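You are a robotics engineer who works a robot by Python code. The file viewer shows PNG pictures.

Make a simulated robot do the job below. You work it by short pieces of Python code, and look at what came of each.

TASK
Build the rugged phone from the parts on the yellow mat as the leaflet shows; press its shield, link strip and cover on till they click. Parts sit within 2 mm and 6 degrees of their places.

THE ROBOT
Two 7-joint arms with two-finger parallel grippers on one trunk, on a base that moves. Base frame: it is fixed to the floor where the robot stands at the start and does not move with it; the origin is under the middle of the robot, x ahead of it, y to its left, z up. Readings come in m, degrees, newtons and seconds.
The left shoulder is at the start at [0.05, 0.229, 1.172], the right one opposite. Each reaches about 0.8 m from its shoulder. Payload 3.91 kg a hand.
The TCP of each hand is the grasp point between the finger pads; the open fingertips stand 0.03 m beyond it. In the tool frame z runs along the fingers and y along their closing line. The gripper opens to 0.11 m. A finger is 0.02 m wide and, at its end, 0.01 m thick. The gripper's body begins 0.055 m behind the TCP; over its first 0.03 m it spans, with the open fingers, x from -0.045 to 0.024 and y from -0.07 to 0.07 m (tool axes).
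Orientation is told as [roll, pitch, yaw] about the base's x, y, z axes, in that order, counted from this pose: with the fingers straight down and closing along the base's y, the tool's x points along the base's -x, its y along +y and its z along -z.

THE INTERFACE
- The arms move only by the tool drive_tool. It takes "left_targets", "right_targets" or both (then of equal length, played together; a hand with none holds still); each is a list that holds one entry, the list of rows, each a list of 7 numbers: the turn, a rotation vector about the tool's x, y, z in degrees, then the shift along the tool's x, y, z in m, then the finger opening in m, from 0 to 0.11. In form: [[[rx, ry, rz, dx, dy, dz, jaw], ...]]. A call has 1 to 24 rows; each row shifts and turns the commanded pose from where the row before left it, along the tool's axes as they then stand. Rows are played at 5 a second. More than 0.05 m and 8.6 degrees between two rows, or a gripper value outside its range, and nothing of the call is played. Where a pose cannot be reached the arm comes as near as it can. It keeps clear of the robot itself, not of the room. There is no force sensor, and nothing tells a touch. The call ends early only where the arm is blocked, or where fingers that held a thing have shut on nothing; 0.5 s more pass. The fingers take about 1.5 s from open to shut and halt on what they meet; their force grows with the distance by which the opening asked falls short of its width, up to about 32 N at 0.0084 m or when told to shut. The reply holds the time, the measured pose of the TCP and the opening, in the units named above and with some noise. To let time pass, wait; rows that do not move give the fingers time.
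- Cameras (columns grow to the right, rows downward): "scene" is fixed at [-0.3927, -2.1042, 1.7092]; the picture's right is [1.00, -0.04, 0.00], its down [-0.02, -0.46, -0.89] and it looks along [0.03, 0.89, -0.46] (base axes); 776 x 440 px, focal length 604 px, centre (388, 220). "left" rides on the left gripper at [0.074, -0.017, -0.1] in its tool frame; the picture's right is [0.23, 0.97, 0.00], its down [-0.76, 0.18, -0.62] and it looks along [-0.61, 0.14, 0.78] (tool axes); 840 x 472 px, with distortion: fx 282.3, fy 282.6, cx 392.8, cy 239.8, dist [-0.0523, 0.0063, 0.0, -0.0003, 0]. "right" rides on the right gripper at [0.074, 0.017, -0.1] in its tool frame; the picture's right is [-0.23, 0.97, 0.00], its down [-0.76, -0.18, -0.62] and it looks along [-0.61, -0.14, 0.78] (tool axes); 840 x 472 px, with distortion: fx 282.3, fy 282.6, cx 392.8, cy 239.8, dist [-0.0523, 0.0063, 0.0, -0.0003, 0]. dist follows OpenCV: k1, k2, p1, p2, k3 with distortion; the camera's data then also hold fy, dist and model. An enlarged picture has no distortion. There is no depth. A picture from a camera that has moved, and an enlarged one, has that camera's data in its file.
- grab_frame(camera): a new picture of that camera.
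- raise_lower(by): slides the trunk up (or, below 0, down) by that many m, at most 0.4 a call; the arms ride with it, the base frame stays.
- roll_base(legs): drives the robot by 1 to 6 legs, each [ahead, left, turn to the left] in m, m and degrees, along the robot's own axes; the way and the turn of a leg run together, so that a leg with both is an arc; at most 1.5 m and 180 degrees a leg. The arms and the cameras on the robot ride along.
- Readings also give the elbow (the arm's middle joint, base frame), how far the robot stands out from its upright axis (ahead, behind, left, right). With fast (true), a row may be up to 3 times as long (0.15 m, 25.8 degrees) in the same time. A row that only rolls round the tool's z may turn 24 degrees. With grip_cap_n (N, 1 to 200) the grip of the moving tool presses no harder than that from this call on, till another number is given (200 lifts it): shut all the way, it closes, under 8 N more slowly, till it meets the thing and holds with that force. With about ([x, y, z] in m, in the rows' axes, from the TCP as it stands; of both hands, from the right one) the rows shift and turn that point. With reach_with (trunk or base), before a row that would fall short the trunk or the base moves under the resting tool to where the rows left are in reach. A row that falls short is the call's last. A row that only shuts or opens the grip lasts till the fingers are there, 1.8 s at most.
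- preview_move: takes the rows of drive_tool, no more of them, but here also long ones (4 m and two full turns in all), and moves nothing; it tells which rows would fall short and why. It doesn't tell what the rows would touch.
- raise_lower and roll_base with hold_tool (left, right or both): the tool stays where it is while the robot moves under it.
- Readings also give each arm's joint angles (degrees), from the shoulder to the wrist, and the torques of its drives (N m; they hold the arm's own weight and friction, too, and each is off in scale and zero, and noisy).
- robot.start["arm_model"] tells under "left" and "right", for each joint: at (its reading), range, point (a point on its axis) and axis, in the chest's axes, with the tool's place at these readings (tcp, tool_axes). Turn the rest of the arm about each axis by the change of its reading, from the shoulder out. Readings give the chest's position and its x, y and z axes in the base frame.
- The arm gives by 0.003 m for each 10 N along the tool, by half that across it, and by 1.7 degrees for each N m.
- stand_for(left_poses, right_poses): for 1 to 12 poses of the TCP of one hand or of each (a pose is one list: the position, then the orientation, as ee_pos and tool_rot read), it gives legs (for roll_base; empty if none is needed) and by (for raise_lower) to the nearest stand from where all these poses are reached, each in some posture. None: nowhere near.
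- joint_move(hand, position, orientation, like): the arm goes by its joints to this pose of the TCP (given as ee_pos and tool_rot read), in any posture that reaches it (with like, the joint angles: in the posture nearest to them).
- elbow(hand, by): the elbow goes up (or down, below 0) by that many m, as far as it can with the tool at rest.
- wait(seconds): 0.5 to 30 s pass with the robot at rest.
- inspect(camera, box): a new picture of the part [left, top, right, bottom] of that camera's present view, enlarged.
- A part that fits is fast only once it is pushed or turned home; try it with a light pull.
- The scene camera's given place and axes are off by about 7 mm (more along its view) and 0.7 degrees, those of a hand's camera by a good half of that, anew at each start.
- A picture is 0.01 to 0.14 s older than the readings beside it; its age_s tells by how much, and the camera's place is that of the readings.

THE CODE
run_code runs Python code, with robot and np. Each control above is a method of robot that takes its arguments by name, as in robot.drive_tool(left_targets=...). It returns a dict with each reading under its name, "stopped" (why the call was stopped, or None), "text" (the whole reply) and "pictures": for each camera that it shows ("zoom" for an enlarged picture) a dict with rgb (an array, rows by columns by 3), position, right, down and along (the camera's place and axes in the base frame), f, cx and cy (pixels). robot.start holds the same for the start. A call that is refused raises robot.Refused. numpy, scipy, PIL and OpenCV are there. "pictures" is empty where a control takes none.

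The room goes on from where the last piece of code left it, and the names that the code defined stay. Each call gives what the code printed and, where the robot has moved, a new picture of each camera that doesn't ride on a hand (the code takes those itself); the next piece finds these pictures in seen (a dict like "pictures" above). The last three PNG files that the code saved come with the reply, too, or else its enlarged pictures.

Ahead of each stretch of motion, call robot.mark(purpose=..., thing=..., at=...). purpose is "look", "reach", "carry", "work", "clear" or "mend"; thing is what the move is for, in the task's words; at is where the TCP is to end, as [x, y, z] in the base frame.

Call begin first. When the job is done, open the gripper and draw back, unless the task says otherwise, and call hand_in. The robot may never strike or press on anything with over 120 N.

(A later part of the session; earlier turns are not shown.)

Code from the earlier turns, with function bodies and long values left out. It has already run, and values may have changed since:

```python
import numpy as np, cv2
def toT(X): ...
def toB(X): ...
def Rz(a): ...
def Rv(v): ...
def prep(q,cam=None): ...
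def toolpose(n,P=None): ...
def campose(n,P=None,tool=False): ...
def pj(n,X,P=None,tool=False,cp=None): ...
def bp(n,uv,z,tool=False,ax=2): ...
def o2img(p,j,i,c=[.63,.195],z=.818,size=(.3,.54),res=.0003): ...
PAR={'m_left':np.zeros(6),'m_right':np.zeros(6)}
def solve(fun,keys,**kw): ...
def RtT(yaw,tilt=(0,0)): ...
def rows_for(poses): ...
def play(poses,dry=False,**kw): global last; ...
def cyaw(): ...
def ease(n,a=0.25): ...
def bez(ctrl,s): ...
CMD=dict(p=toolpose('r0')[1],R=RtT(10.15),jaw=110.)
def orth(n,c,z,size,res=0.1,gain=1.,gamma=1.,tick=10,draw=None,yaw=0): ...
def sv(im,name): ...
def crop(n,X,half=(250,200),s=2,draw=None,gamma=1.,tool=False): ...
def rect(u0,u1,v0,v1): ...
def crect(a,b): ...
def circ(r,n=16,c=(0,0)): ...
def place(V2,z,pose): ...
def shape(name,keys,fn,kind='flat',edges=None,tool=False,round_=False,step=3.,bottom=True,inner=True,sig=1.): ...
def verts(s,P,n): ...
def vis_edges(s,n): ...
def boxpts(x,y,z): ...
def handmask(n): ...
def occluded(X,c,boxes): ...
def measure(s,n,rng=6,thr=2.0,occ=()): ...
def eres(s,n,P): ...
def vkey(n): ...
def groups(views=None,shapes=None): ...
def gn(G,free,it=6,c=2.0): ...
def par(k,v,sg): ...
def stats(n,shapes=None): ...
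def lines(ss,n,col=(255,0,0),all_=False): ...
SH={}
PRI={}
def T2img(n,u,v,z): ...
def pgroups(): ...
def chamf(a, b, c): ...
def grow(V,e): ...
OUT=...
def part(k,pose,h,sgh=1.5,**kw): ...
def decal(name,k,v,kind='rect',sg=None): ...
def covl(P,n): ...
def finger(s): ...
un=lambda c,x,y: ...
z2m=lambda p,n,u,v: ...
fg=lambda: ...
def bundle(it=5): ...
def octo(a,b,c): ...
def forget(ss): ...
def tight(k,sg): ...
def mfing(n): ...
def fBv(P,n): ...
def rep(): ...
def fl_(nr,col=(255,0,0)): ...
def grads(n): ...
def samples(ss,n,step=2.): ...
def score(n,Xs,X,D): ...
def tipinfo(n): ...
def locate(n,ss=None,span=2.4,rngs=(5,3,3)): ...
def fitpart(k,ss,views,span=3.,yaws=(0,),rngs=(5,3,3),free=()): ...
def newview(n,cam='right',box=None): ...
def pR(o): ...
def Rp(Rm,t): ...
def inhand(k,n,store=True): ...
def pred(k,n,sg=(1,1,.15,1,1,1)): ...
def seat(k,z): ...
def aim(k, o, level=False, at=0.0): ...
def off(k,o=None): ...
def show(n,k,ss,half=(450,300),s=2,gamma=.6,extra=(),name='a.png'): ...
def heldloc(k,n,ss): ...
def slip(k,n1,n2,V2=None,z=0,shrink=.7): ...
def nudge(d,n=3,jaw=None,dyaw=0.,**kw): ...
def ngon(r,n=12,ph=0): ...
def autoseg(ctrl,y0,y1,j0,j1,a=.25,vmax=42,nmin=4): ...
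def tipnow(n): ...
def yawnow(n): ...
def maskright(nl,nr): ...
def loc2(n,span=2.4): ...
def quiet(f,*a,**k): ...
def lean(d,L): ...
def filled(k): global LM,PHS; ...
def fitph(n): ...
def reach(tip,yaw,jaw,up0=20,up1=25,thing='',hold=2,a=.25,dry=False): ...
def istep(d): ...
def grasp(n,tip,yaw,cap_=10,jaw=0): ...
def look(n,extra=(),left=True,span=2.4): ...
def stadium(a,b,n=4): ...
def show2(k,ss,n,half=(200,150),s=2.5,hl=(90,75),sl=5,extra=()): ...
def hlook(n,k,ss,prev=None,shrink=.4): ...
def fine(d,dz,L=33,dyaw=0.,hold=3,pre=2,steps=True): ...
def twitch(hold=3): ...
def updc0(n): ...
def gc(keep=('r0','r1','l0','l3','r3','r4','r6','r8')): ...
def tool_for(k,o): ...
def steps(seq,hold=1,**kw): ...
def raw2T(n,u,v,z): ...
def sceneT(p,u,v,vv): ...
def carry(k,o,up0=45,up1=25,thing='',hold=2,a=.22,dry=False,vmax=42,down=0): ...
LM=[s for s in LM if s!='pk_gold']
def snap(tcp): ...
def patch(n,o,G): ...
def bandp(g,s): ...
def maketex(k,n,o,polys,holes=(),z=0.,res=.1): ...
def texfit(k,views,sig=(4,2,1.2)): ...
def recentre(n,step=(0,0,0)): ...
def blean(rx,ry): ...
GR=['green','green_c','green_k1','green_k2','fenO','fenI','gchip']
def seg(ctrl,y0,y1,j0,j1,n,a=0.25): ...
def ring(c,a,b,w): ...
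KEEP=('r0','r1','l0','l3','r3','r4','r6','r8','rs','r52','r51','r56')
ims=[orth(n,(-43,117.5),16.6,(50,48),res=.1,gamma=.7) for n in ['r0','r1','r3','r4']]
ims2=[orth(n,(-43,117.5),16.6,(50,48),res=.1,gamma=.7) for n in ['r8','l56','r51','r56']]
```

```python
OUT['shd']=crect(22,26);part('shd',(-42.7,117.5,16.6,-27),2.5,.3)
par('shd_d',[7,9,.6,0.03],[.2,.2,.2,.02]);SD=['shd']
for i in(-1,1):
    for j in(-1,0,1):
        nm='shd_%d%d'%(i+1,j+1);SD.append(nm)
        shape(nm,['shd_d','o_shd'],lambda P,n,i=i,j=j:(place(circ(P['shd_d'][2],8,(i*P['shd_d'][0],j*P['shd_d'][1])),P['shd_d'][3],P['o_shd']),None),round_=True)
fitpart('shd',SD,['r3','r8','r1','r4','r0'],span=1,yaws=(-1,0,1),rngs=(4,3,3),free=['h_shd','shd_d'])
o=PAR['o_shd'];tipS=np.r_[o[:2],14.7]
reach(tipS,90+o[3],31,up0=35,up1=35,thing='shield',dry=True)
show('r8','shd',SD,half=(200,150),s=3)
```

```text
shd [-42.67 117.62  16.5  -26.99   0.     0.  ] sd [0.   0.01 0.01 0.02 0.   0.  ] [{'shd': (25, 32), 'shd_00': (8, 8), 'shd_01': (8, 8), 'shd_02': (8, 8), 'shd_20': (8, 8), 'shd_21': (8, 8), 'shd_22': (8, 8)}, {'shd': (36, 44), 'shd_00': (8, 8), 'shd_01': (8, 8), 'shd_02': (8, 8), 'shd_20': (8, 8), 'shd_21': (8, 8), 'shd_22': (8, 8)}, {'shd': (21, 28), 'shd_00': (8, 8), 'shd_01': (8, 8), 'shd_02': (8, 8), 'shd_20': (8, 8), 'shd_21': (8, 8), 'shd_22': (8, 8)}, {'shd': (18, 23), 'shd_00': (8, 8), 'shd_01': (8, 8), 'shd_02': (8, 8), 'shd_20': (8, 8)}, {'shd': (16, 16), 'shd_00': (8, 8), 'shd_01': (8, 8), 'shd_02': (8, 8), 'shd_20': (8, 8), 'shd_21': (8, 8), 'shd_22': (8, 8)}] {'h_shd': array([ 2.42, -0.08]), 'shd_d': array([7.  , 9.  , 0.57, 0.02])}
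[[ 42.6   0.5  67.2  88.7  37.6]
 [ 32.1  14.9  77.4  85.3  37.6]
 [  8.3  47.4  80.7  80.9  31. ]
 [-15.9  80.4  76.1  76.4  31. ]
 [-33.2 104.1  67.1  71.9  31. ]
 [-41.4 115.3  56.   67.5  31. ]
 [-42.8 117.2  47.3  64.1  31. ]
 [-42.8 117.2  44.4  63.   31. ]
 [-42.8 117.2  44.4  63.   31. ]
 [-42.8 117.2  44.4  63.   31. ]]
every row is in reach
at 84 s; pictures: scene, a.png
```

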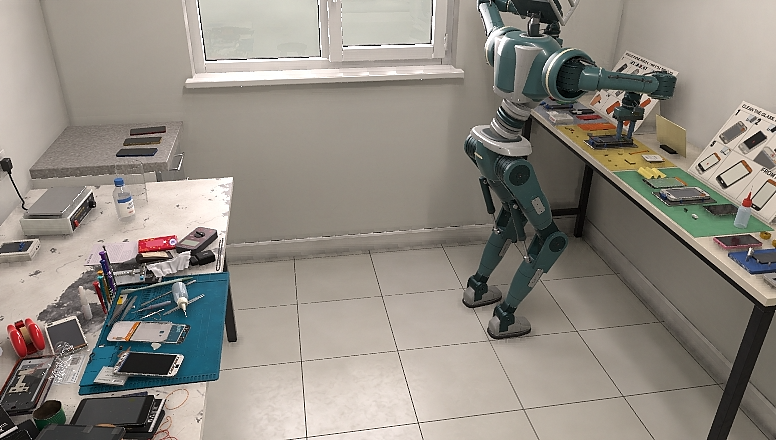

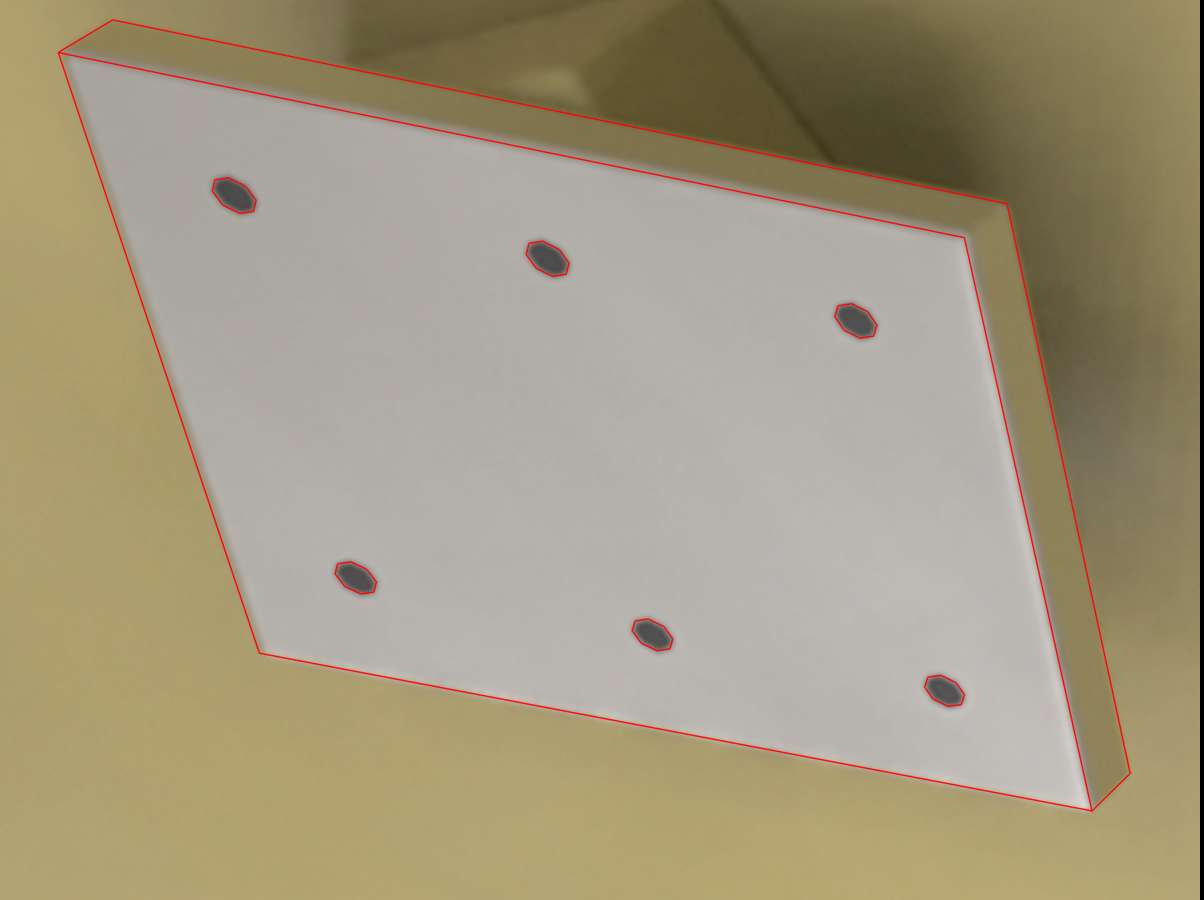

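```python
reach(tipS,90+o[3],31,up0=38,up1=42,thing='shield',hold=3)
newview('r57');locate('r57',LM+SD);print(yawnow('r57'),(tipnow('r57')-o[:3])@Rz(o[3]))
show('r57','shd',SD,half=(400,300),s=2)
```

```text
t 86.5 stopped None cmd [-42.84 117.19  44.4 ] ee [-42.31 118.54  46.  ] [-0.2, 0.0, 71.1] w 0.0313 q [81.7, 8.5, -102.9, 93.5, 80.6, -76.6, 34.1] tq [16.57, -0.86, 7.94, 0.17, 0.05, 0.0, -0.05] trunk [-0.392, 0.111]
r57 inl 205 / 214 d [ 0.25 -0.46 -0.55  0.05  0.07  0.04] sd [0.01 0.01 0.01 0.01 0.01 0.  ]
   tip [-42.08 117.4   15.55] tip-cmd [0.76 0.22 1.15] rot-cmd [-0.04 -0.15  0.08]
63.09603817860924 [ 0.63  0.08 -0.95]
at 87 s; pictures: scene, a.png
```

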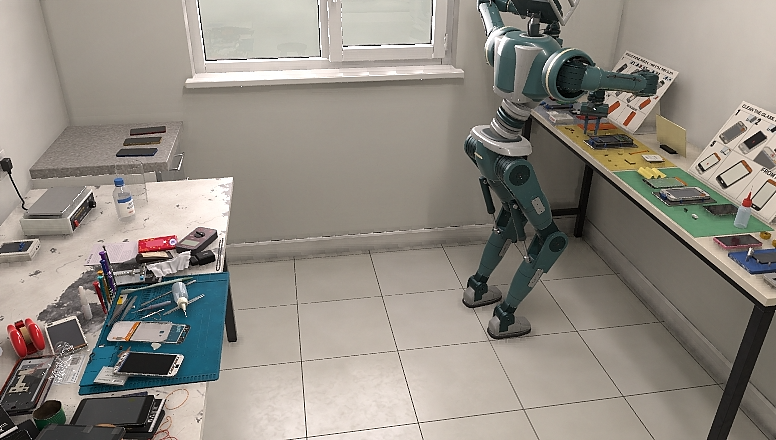

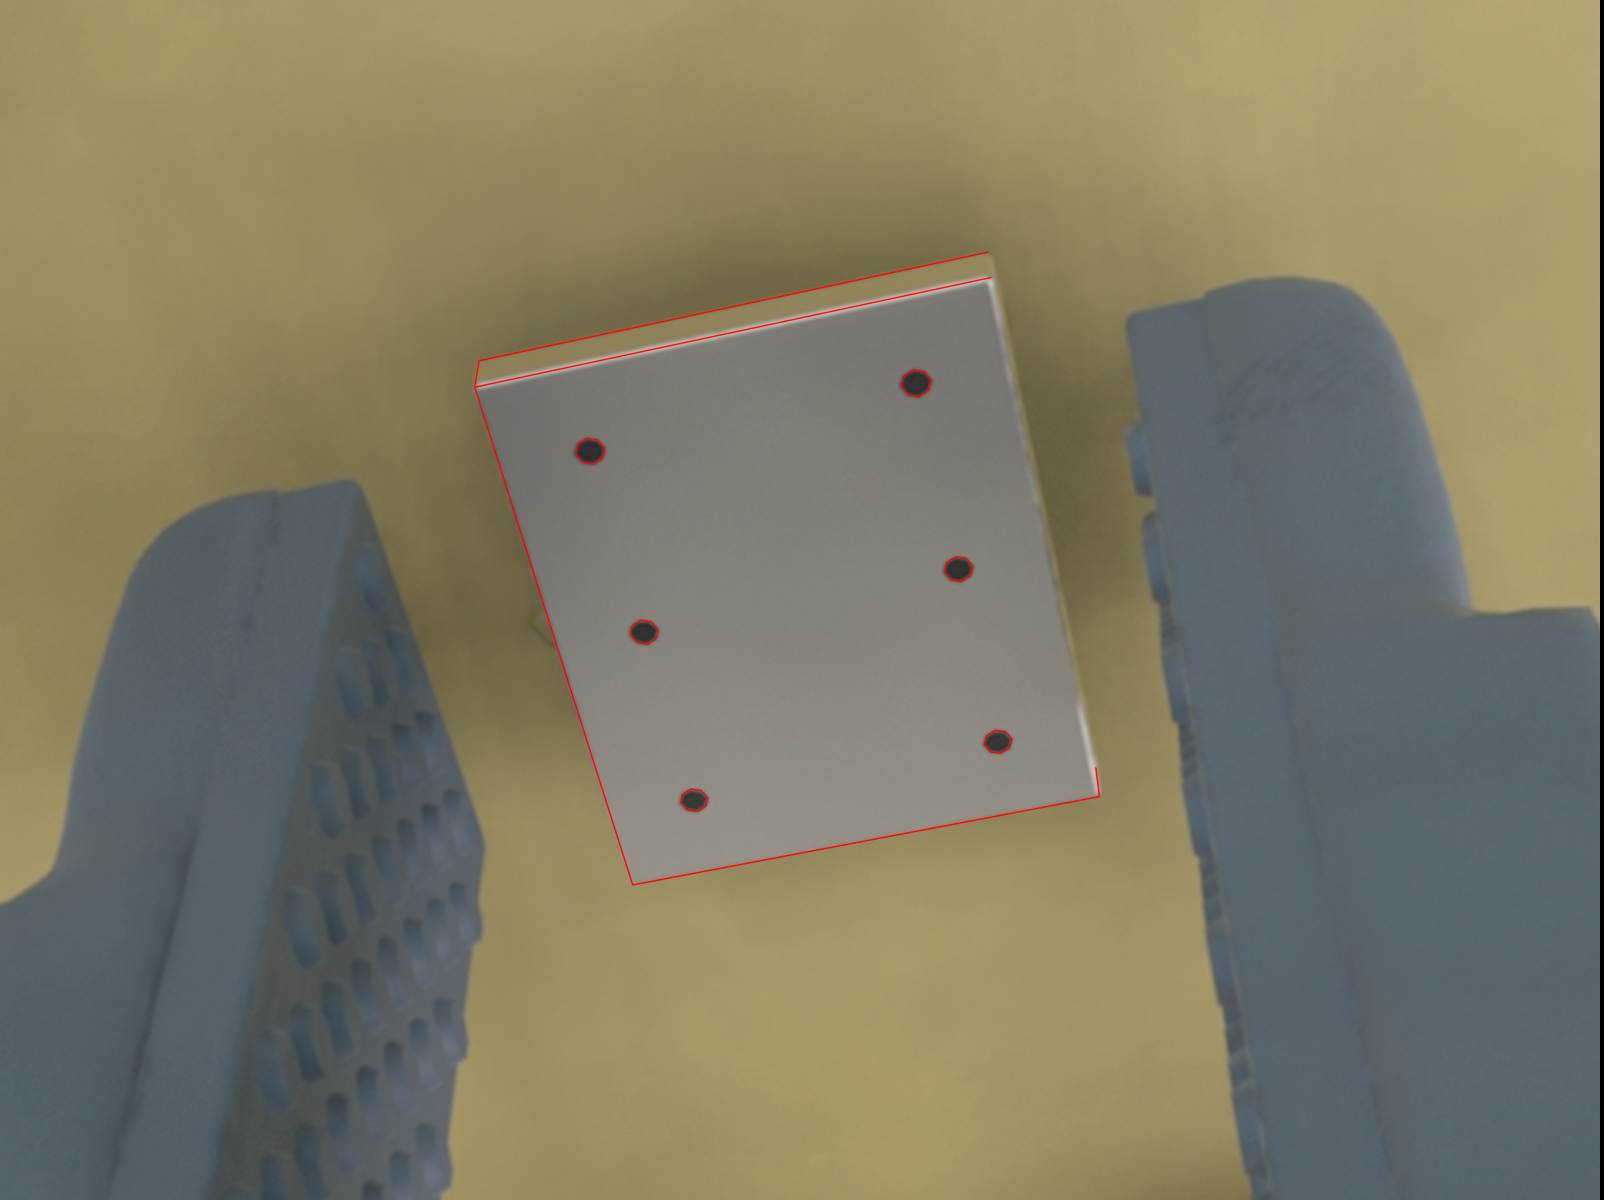

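```python
maketex('shd','r57',PAR['o_shd'],[crect(18,22)],z=0.02)
play([(CMD['p'],CMD['R'],0)],grip_cap_n=10)
newview('r58');PAR['v_r58']=PAR['v_r57'].copy();locate('r58',LM,span=0)
par('o_shd',PAR['o_shd']+[.5,-.3,.8,0,0,0],(1,1,2,2,3,3));texfit('shd',['r58'],sig=(8,4,2,1.2));fitpart('shd',SD,['r58'],span=0,rngs=(3,3));inhand('shd','r58')
show('r58','shd',SD,half=(400,300),s=1.6)
```

```text
t 87.7 stopped None cmd [-42.84 117.19  44.4 ] ee [-42.12 118.51  46.1 ] [-0.2, 0.0, 71.1] w 0.0214 q [81.7, 8.5, -102.9, 93.5, 80.6, -76.6, 34.1] tq [15.98, -1.28, 7.9, -0.08, 0.04, 0.0, 0.0] trunk [-0.392, 0.111]
r58 inl 145 / 148 d [ 0.23 -0.49 -0.47  0.08  0.07  0.03] sd [0.01 0.01 0.02 0.01 0.01 0.  ]
   tip [-41.95 117.4   15.74] tip-cmd [0.89 0.21 1.34] rot-cmd [ 0.01 -0.16  0.08]
shd tex [-42.12 117.21  16.66 -26.86  -0.29  -0.64] sd [0.01 0.01 0.01 0.01 0.01 0.01] cc [1.0]
shd [-42.14 117.15  16.78 -26.88  -0.44  -0.59] sd [0.04 0.05 0.11 0.05 0.13 0.13] [{'shd': (12, 18), 'shd_00': (8, 8), 'shd_01': (8, 8), 'shd_02': (8, 8), 'shd_20': (8, 8), 'shd_21': (8, 8), 'shd_22': (8, 8)}] {}
   in hand [  0.31   0.06  -1.05 -89.97  -0.59   0.2 ]
at 88 s; pictures: scene, a.png
```

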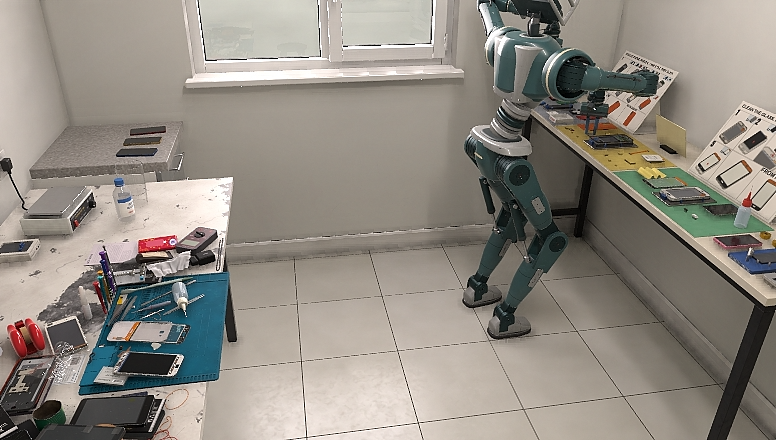

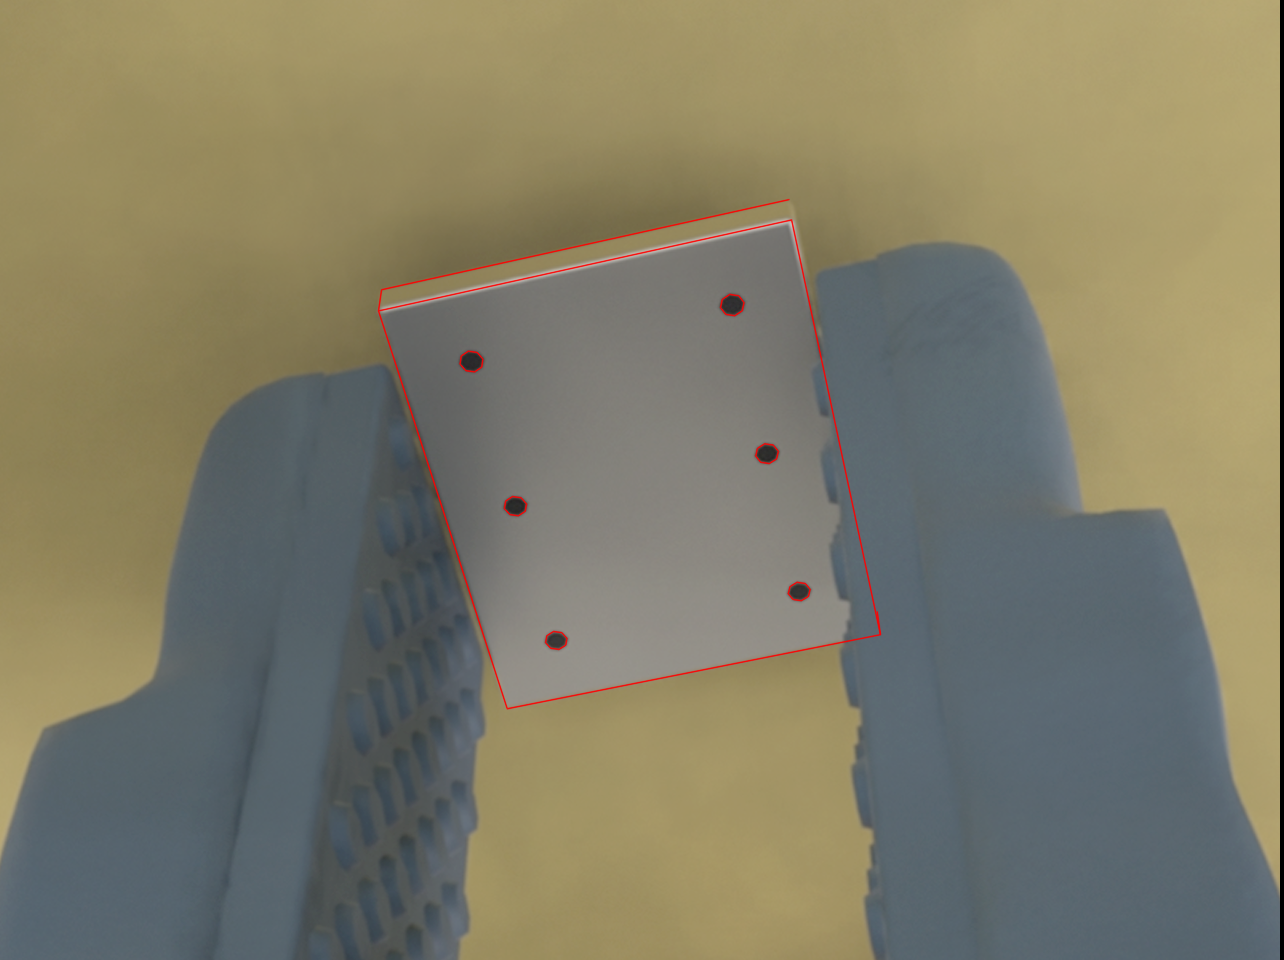

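```python
def toph(X): return (np.asarray(X)-PAR['ph'][:3])@Rz(PAR['ph'][3])
g=PAR['o_green'];PAR['pk_shd']=toph(g[:3]+pR(g)@[1.47,-6,0]);print(PAR['pk_shd'])
PAR['cG']=toph(g[:3]+pR(g)@[*PAR['green_c'][:2],0]);b=PAR['o_blue'];PAR['cB']=toph(b[:3]+pR(b)@[*PAR['blue_c'][:2],0]);print(PAR['cG'],PAR['cB'])
par('o_shd',PAR['o_shd'],(1,1,2,2,3,3));texfit('shd',['r58']);inhand('shd','r58')
carry('shd',seat('shd',3.6),up0=55,up1=35,thing='shield',dry=True,hold=3,vmax=30)
carry('shd',seat('shd',3.6),up0=55,up1=35,thing='shield',hold=3,vmax=30)
gc(KEEP)
hlook('r59','shd',['shd'],prev='r58');PRI['o_shd']=(PAR['o_shd'].copy(),np.array([1,1,1,1,2,2.]));texfit('shd',['r59']);off('shd')
show('r59','shd',SD,half=(400,300),s=2,extra=['fenI'])
```

```text
[ 51.12 -15.93  -0.79]
[36.04  8.07 -0.78] [-54.16   8.07  -0.89]
shd tex [-42.12 117.21  16.66 -26.86  -0.29  -0.64] sd [0.01 0.01 0.01 0.01 0.01 0.01] cc [1.0]
   in hand [  0.25   0.07  -0.92 -89.96  -0.57   0.05]
want [675.45 193.85 879.88] 89.52098035920082
[[-42.8 117.2  47.7  63.5   0. ]
 [-42.4 116.6  56.9  65.1   0. ]
 [-38.9 111.6  70.1  67.8   0. ]
 [-30.   98.8  80.6  70.6   0. ]
 [-16.   78.8  87.2  73.5   0. ]
 [  0.9  54.6  90.   76.3   0. ]
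 [ 17.8  30.5  88.9  79.1   0. ]
 [ 31.8  10.5  84.7  81.9   0. ]
 [ 40.8  -2.3  78.   84.7   0. ]
 [ 44.3  -7.3  70.5  87.4   0. ]
 [ 44.7  -7.9  66.   89.    0. ]
 [ 44.7  -7.9  64.6  89.5   0. ]
 [ 44.7  -7.9  64.6  89.5   0. ]
 [ 44.7  -7.9  64.6  89.5   0. ]
 [ 44.7  -7.9  64.6  89.5   0. ]]
every row is in reach
want [675.45 193.85 879.88] 89.52098035920082
t 90.8 stopped None cmd [44.69 -7.9  64.58] ee [44.62 -7.99 64.1 ] [-0.1, -0.1, 97.6] w 0.0214 q [86.1, 29.9, -103.5, 96.9, 84.7, -75.1, -11.3] tq [16.77, -0.23, 7.95, -0.27, 0.06, -0.05, 0.03] trunk [-0.392, 0.111]
   ph [-6.21  8.61 32.2  -0.42]
r59 inl 304 / 307 d [-0.23 -0.56  0.57  0.07  0.02  0.09] sd [0.01 0.01 0.01 0.01 0.01 0.  ]
   tip [44.12 -7.59 34.48] tip-cmd [-0.56  0.31 -0.1 ] rot-cmd [0.17 0.05 0.03]
   base [674.78 193.54 879.48] cmd [675.35 193.4  879.58] act-aim [-0.22 -0.46 -0.52]
   slip (part axes) [ 0.   -0.01] rot -0.04 cc 0.97
   bottom centre - seat [-0.72 -0.14  0.78] top [-0.74 -0.14  3.2 ] yaw 0.01 tilt [ 0.12 -0.52]
shd tex [44.05 -7.86 35.41 -0.45  0.12 -0.49] sd [0.   0.01 0.02 0.01 0.02 0.02] cc [0.99]
   bottom centre - seat [-0.72 -0.15  0.79] top [-0.74 -0.16  3.21] yaw -0.03 tilt [ 0.12 -0.49]
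at 91 s; pictures: scene, a.png
```

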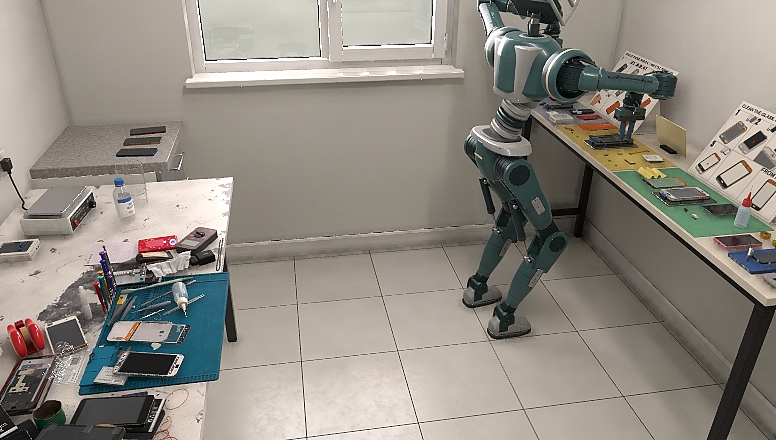

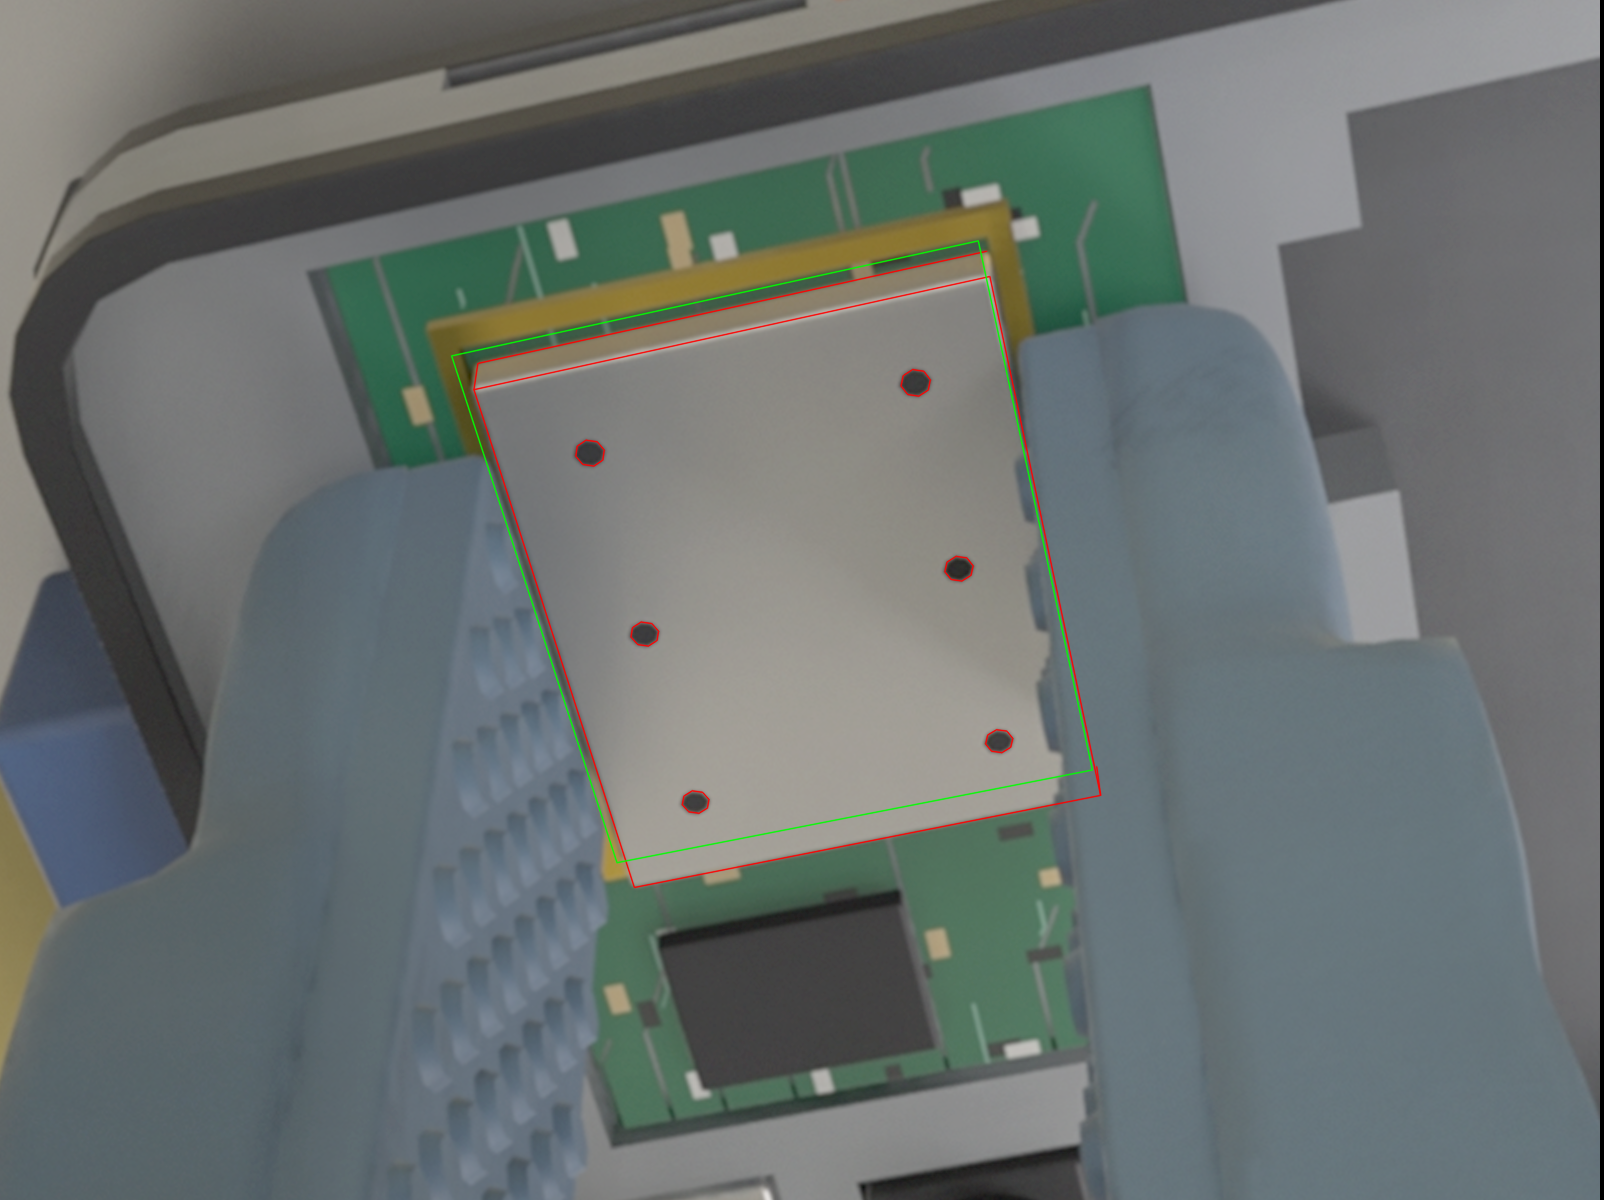

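```python
steps([(.65,0,-1.9)],hold=2)
def shlook(n,prev):
    hlook(n,'shd',['shd'],prev=prev);PRI['o_shd']=(PAR['o_shd'].copy(),np.array([1,1,1,1,2,2.]));texfit('shd',[n],sig=(8,4,2,1.2));off('shd');inhand('shd',n)
shlook('r60','r59')
sv([crop('r60',PAR['o_shd'][:3],(300,250),2.2,gamma=.6)],'a.png')
```

```text
t 91.5 stopped None cmd [45.33 -7.99 62.68] ee [45.67 -7.73 62.7 ] [-0.1, -0.1, 97.5] w 0.0214 q [86.0, 29.8, -103.5, 96.5, 84.7, -75.0, -11.5] tq [15.39, -1.16, 7.26, -0.18, -0.05, 0.13, 0.04] trunk [-0.392, 0.111]
   ph [-6.21  8.61 32.2  -0.42]
r60 inl 306 / 311 d [-0.34 -0.53 -0.04  0.07  0.07 -0.03] sd [0.01 0.01 0.01 0.01 0.01 0.  ]
   tip [45.62 -7.96 33.45] tip-cmd [0.29 0.03 0.76] rot-cmd [ 0.19  0.04 -0.01]
   base [676.32 193.38 878.44] cmd [676.   193.4  877.68] act-aim [ 0.32 -0.62  0.44]
   slip (part axes) [0.05 0.22] rot -0.14 cc 0.99
   bottom centre - seat [ 0.78 -0.5  -0.25] top [ 0.76 -0.51  2.16] yaw -0.03 tilt [ 0.13 -0.52]
shd tex [45.56 -8.2  34.74 -0.5  -0.06  0.01] sd [0.   0.01 0.02 0.01 0.02 0.02] cc [0.99]
   bottom centre - seat [ 0.76 -0.51  0.12] top [ 0.76 -0.5   2.54] yaw -0.08 tilt [-0.06  0.01]
   in hand [  0.24   0.06  -1.29 -90.01  -0.04   0.25]
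at 92 s; pictures: scene, a.png
```

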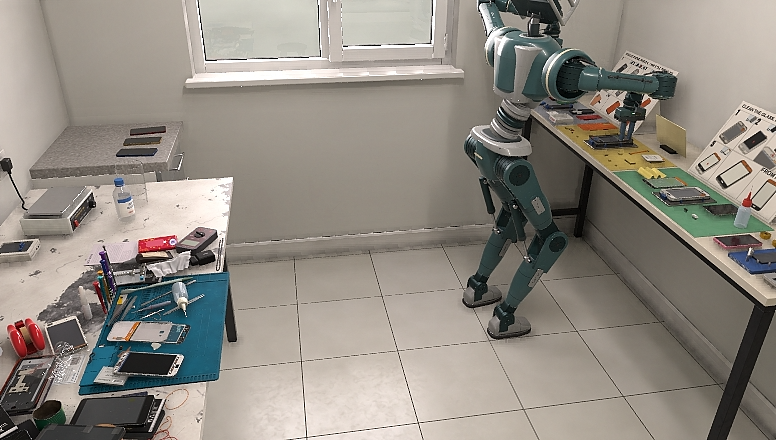

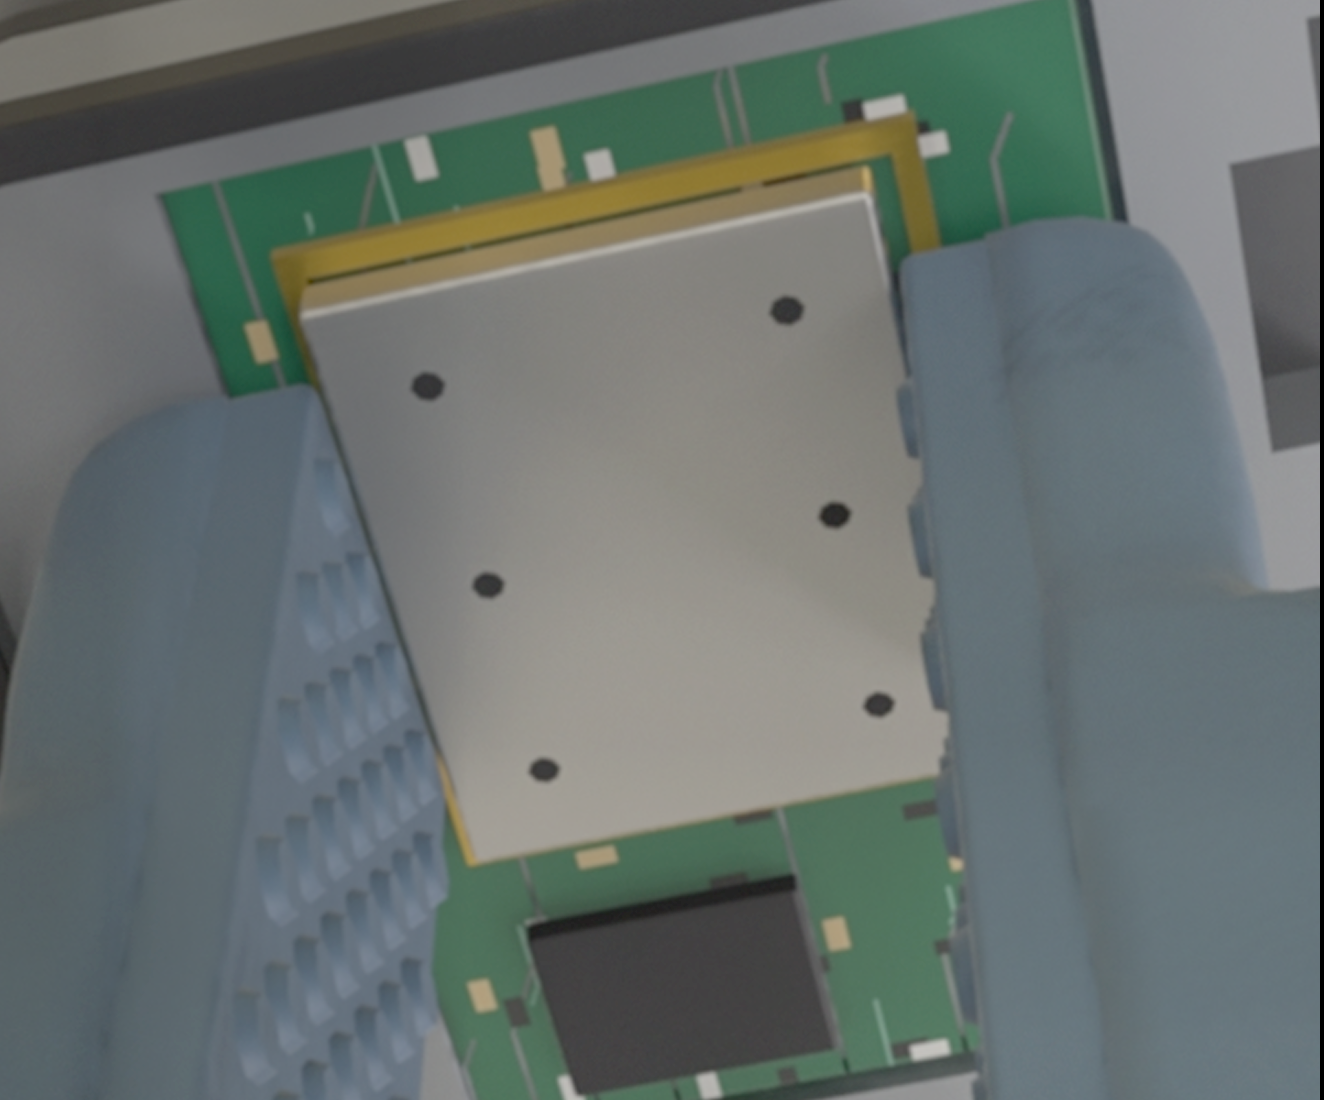

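```python
def fitgreen(n):
    for s in GR: SH[s]['static']=True
    par('o_green',PAR['o_green'],(.5,.5,.02,.3,.02,.02));fitpart('green',['green_c','fenO','fenI','gchip'],[n],span=0,rngs=(4,3,3));off('green')
    g=PAR['o_green'];PAR['pk_shd']=toph(g[:3]+pR(g)@[1.47,-6,0]);print(PAR['pk_shd'])
fitgreen('r60')
sv([crop('r60',PAR['o_shd'][:3]+[0,-12,0],(200,90),4.5,gamma=.6,draw=lines(SD,'r60')+lines(['fenI','fenO'],'r60',(0,255,0)))],'a.png')
sv([crop('r60',PAR['o_shd'][:3]+[0,-12,0],(200,90),4.5,gamma=.6)],'b.png')
newview('l60','left');PAR['v_l60']=PAR['v_l3'].copy()
sv([crop('l60',PAR['o_shd'][:3],(120,90),6,gamma=.6)],'c.png')
```

```text
green [43.65 -2.05 31.41 -0.45  0.02 -0.  ] sd [0.02 0.02 0.02 0.06 0.02 0.02] [{'fenO': (7, 8), 'gchip': (11, 11)}] {}
   bottom centre - seat [ 0.43 -0.33 -2.08] top [ 0.43 -0.33 -0.8 ] yaw -0.03 tilt [ 0.02 -0.  ]
[ 51.4  -16.29  -0.8 ]
at 92 s; pictures: a.png, b.png, c.png
```

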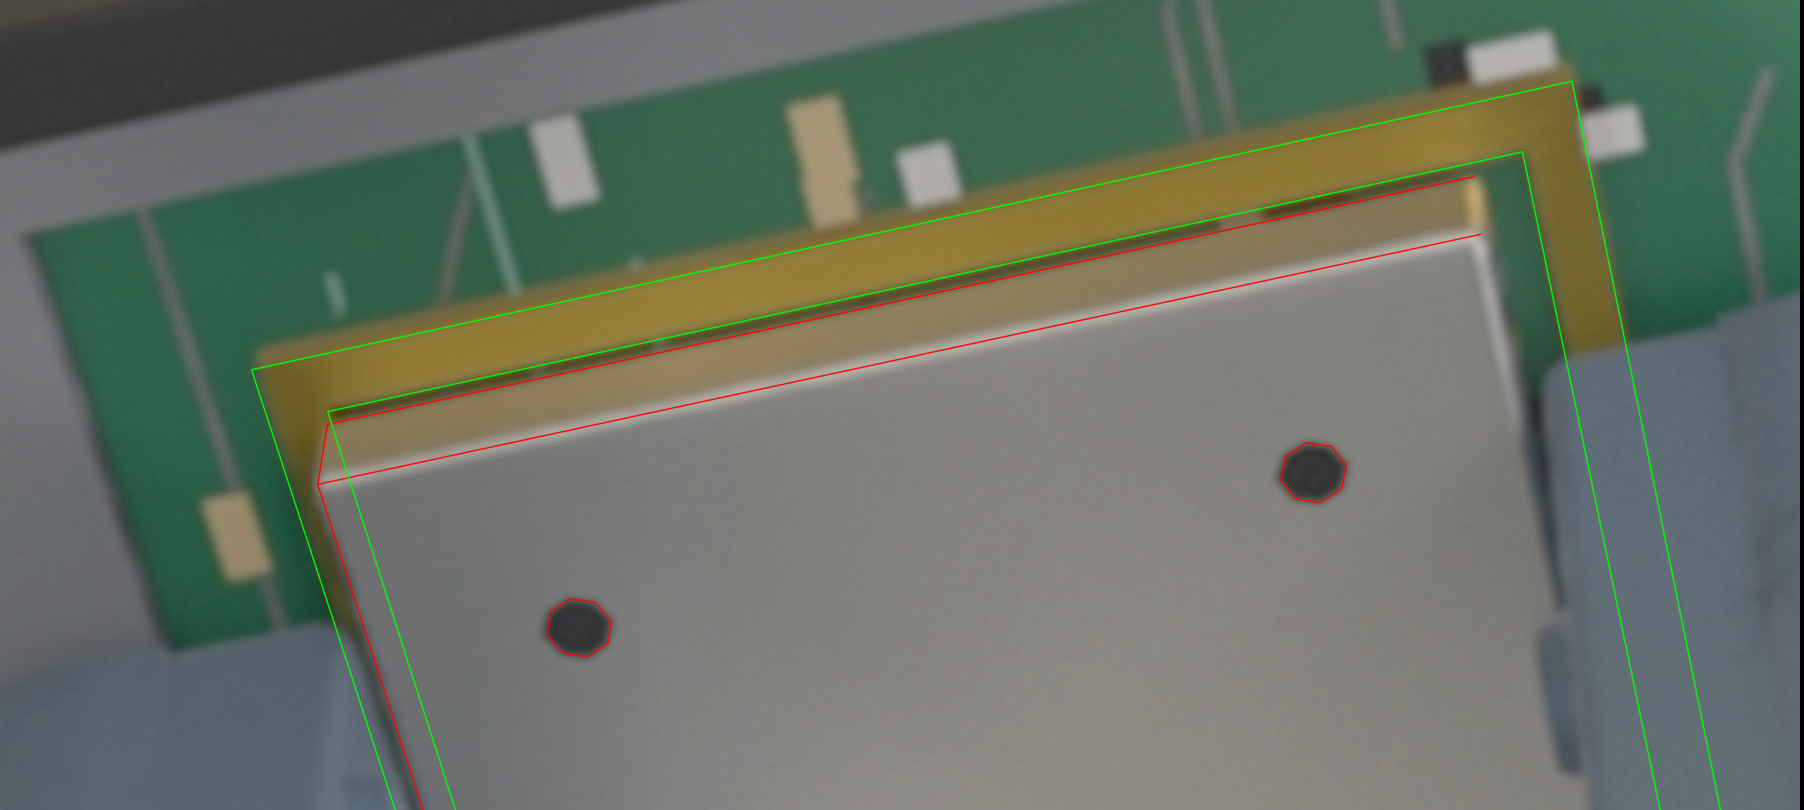

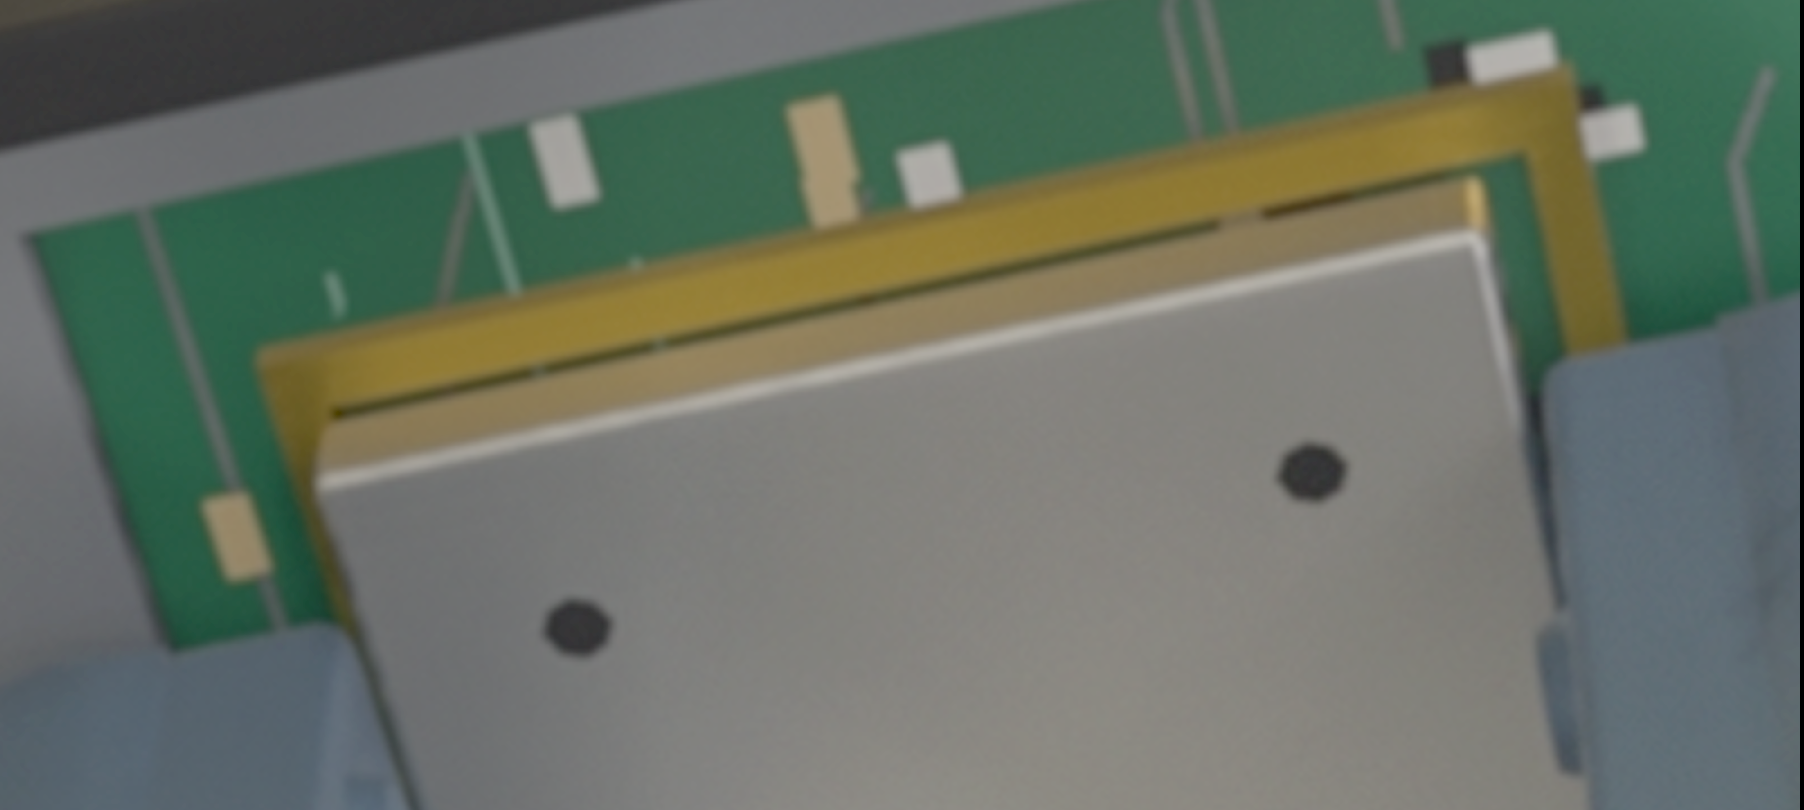

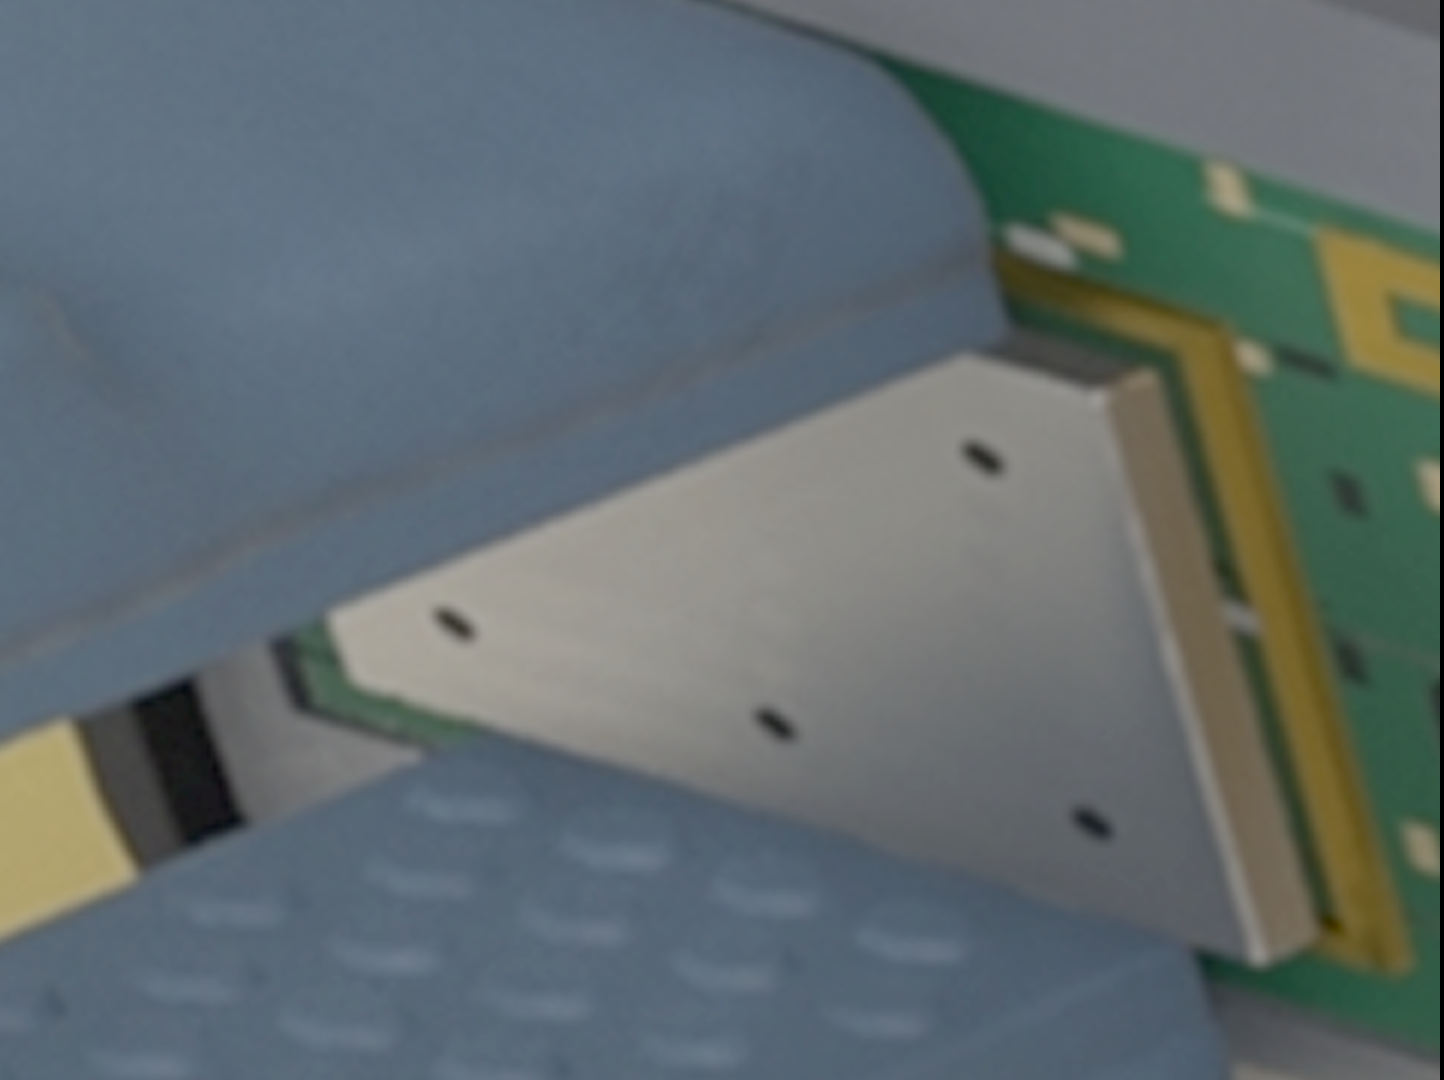

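```python
steps([(-.2,0,1.25)],hold=2)
shlook('r61','r60');fitgreen('r61');off('shd')
sv([crop('r61',PAR['o_shd'][:3],(300,250),2.2,gamma=.6)],'a.png')
```

```text
t 92.2 stopped None cmd [45.13 -7.96 63.93] ee [45.56 -7.82 63.4 ] [-0.1, -0.1, 97.5] w 0.0214 q [86.1, 29.8, -103.4, 96.6, 84.8, -75.1, -11.5] tq [16.38, -0.23, 7.9, -0.17, -0.04, 0.08, 0.04] trunk [-0.392, 0.111]
   ph [-6.21  8.61 32.2  -0.42]
r61 inl 308 / 311 d [-0.21  0.03  0.32  0.12  0.04  0.04] sd [0.01 0.01 0.01 0.01 0.01 0.  ]
   tip [45.36 -7.82 34.15] tip-cmd [0.22 0.15 0.22] rot-cmd [ 0.17  0.05 -0.  ]
   base [676.04 193.49 879.15] cmd [675.8  193.4  878.93] act-aim [ 0.04 -0.51  0.15]
   slip (part axes) [0.01 0.02] rot -0.0 cc 1.0
   bottom centre - seat [ 0.21 -0.01  0.83] top [ 0.21 -0.    3.24] yaw -0.07 tilt [-0.08  0.02]
shd tex [45.29 -8.07 35.48 -0.5  -0.11  0.01] sd [0.   0.01 0.02 0.01 0.02 0.02] cc [0.99]
   bottom centre - seat [ 0.22 -0.01  0.86] top [ 0.22 -0.01  3.28] yaw -0.08 tilt [-0.11  0.01]
   in hand [  0.25   0.06  -1.33 -90.02  -0.05   0.28]
green [43.65 -2.04 31.4  -0.45  0.02 -0.  ] sd [0.02 0.02 0.02 0.06 0.02 0.02] [{'fenO': (3, 8), 'gchip': (11, 11)}] {}
   bottom centre - seat [ 0.43 -0.32 -2.08] top [ 0.43 -0.33 -0.8 ] yaw -0.03 tilt [ 0.02 -0.  ]
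[ 51.4  -16.28  -0.8 ]
   bottom centre - seat [ 0.22 -0.02  0.86] top [ 0.22 -0.01  3.28] yaw -0.08 tilt [-0.11  0.01]
at 92 s; pictures: scene, a.png
```

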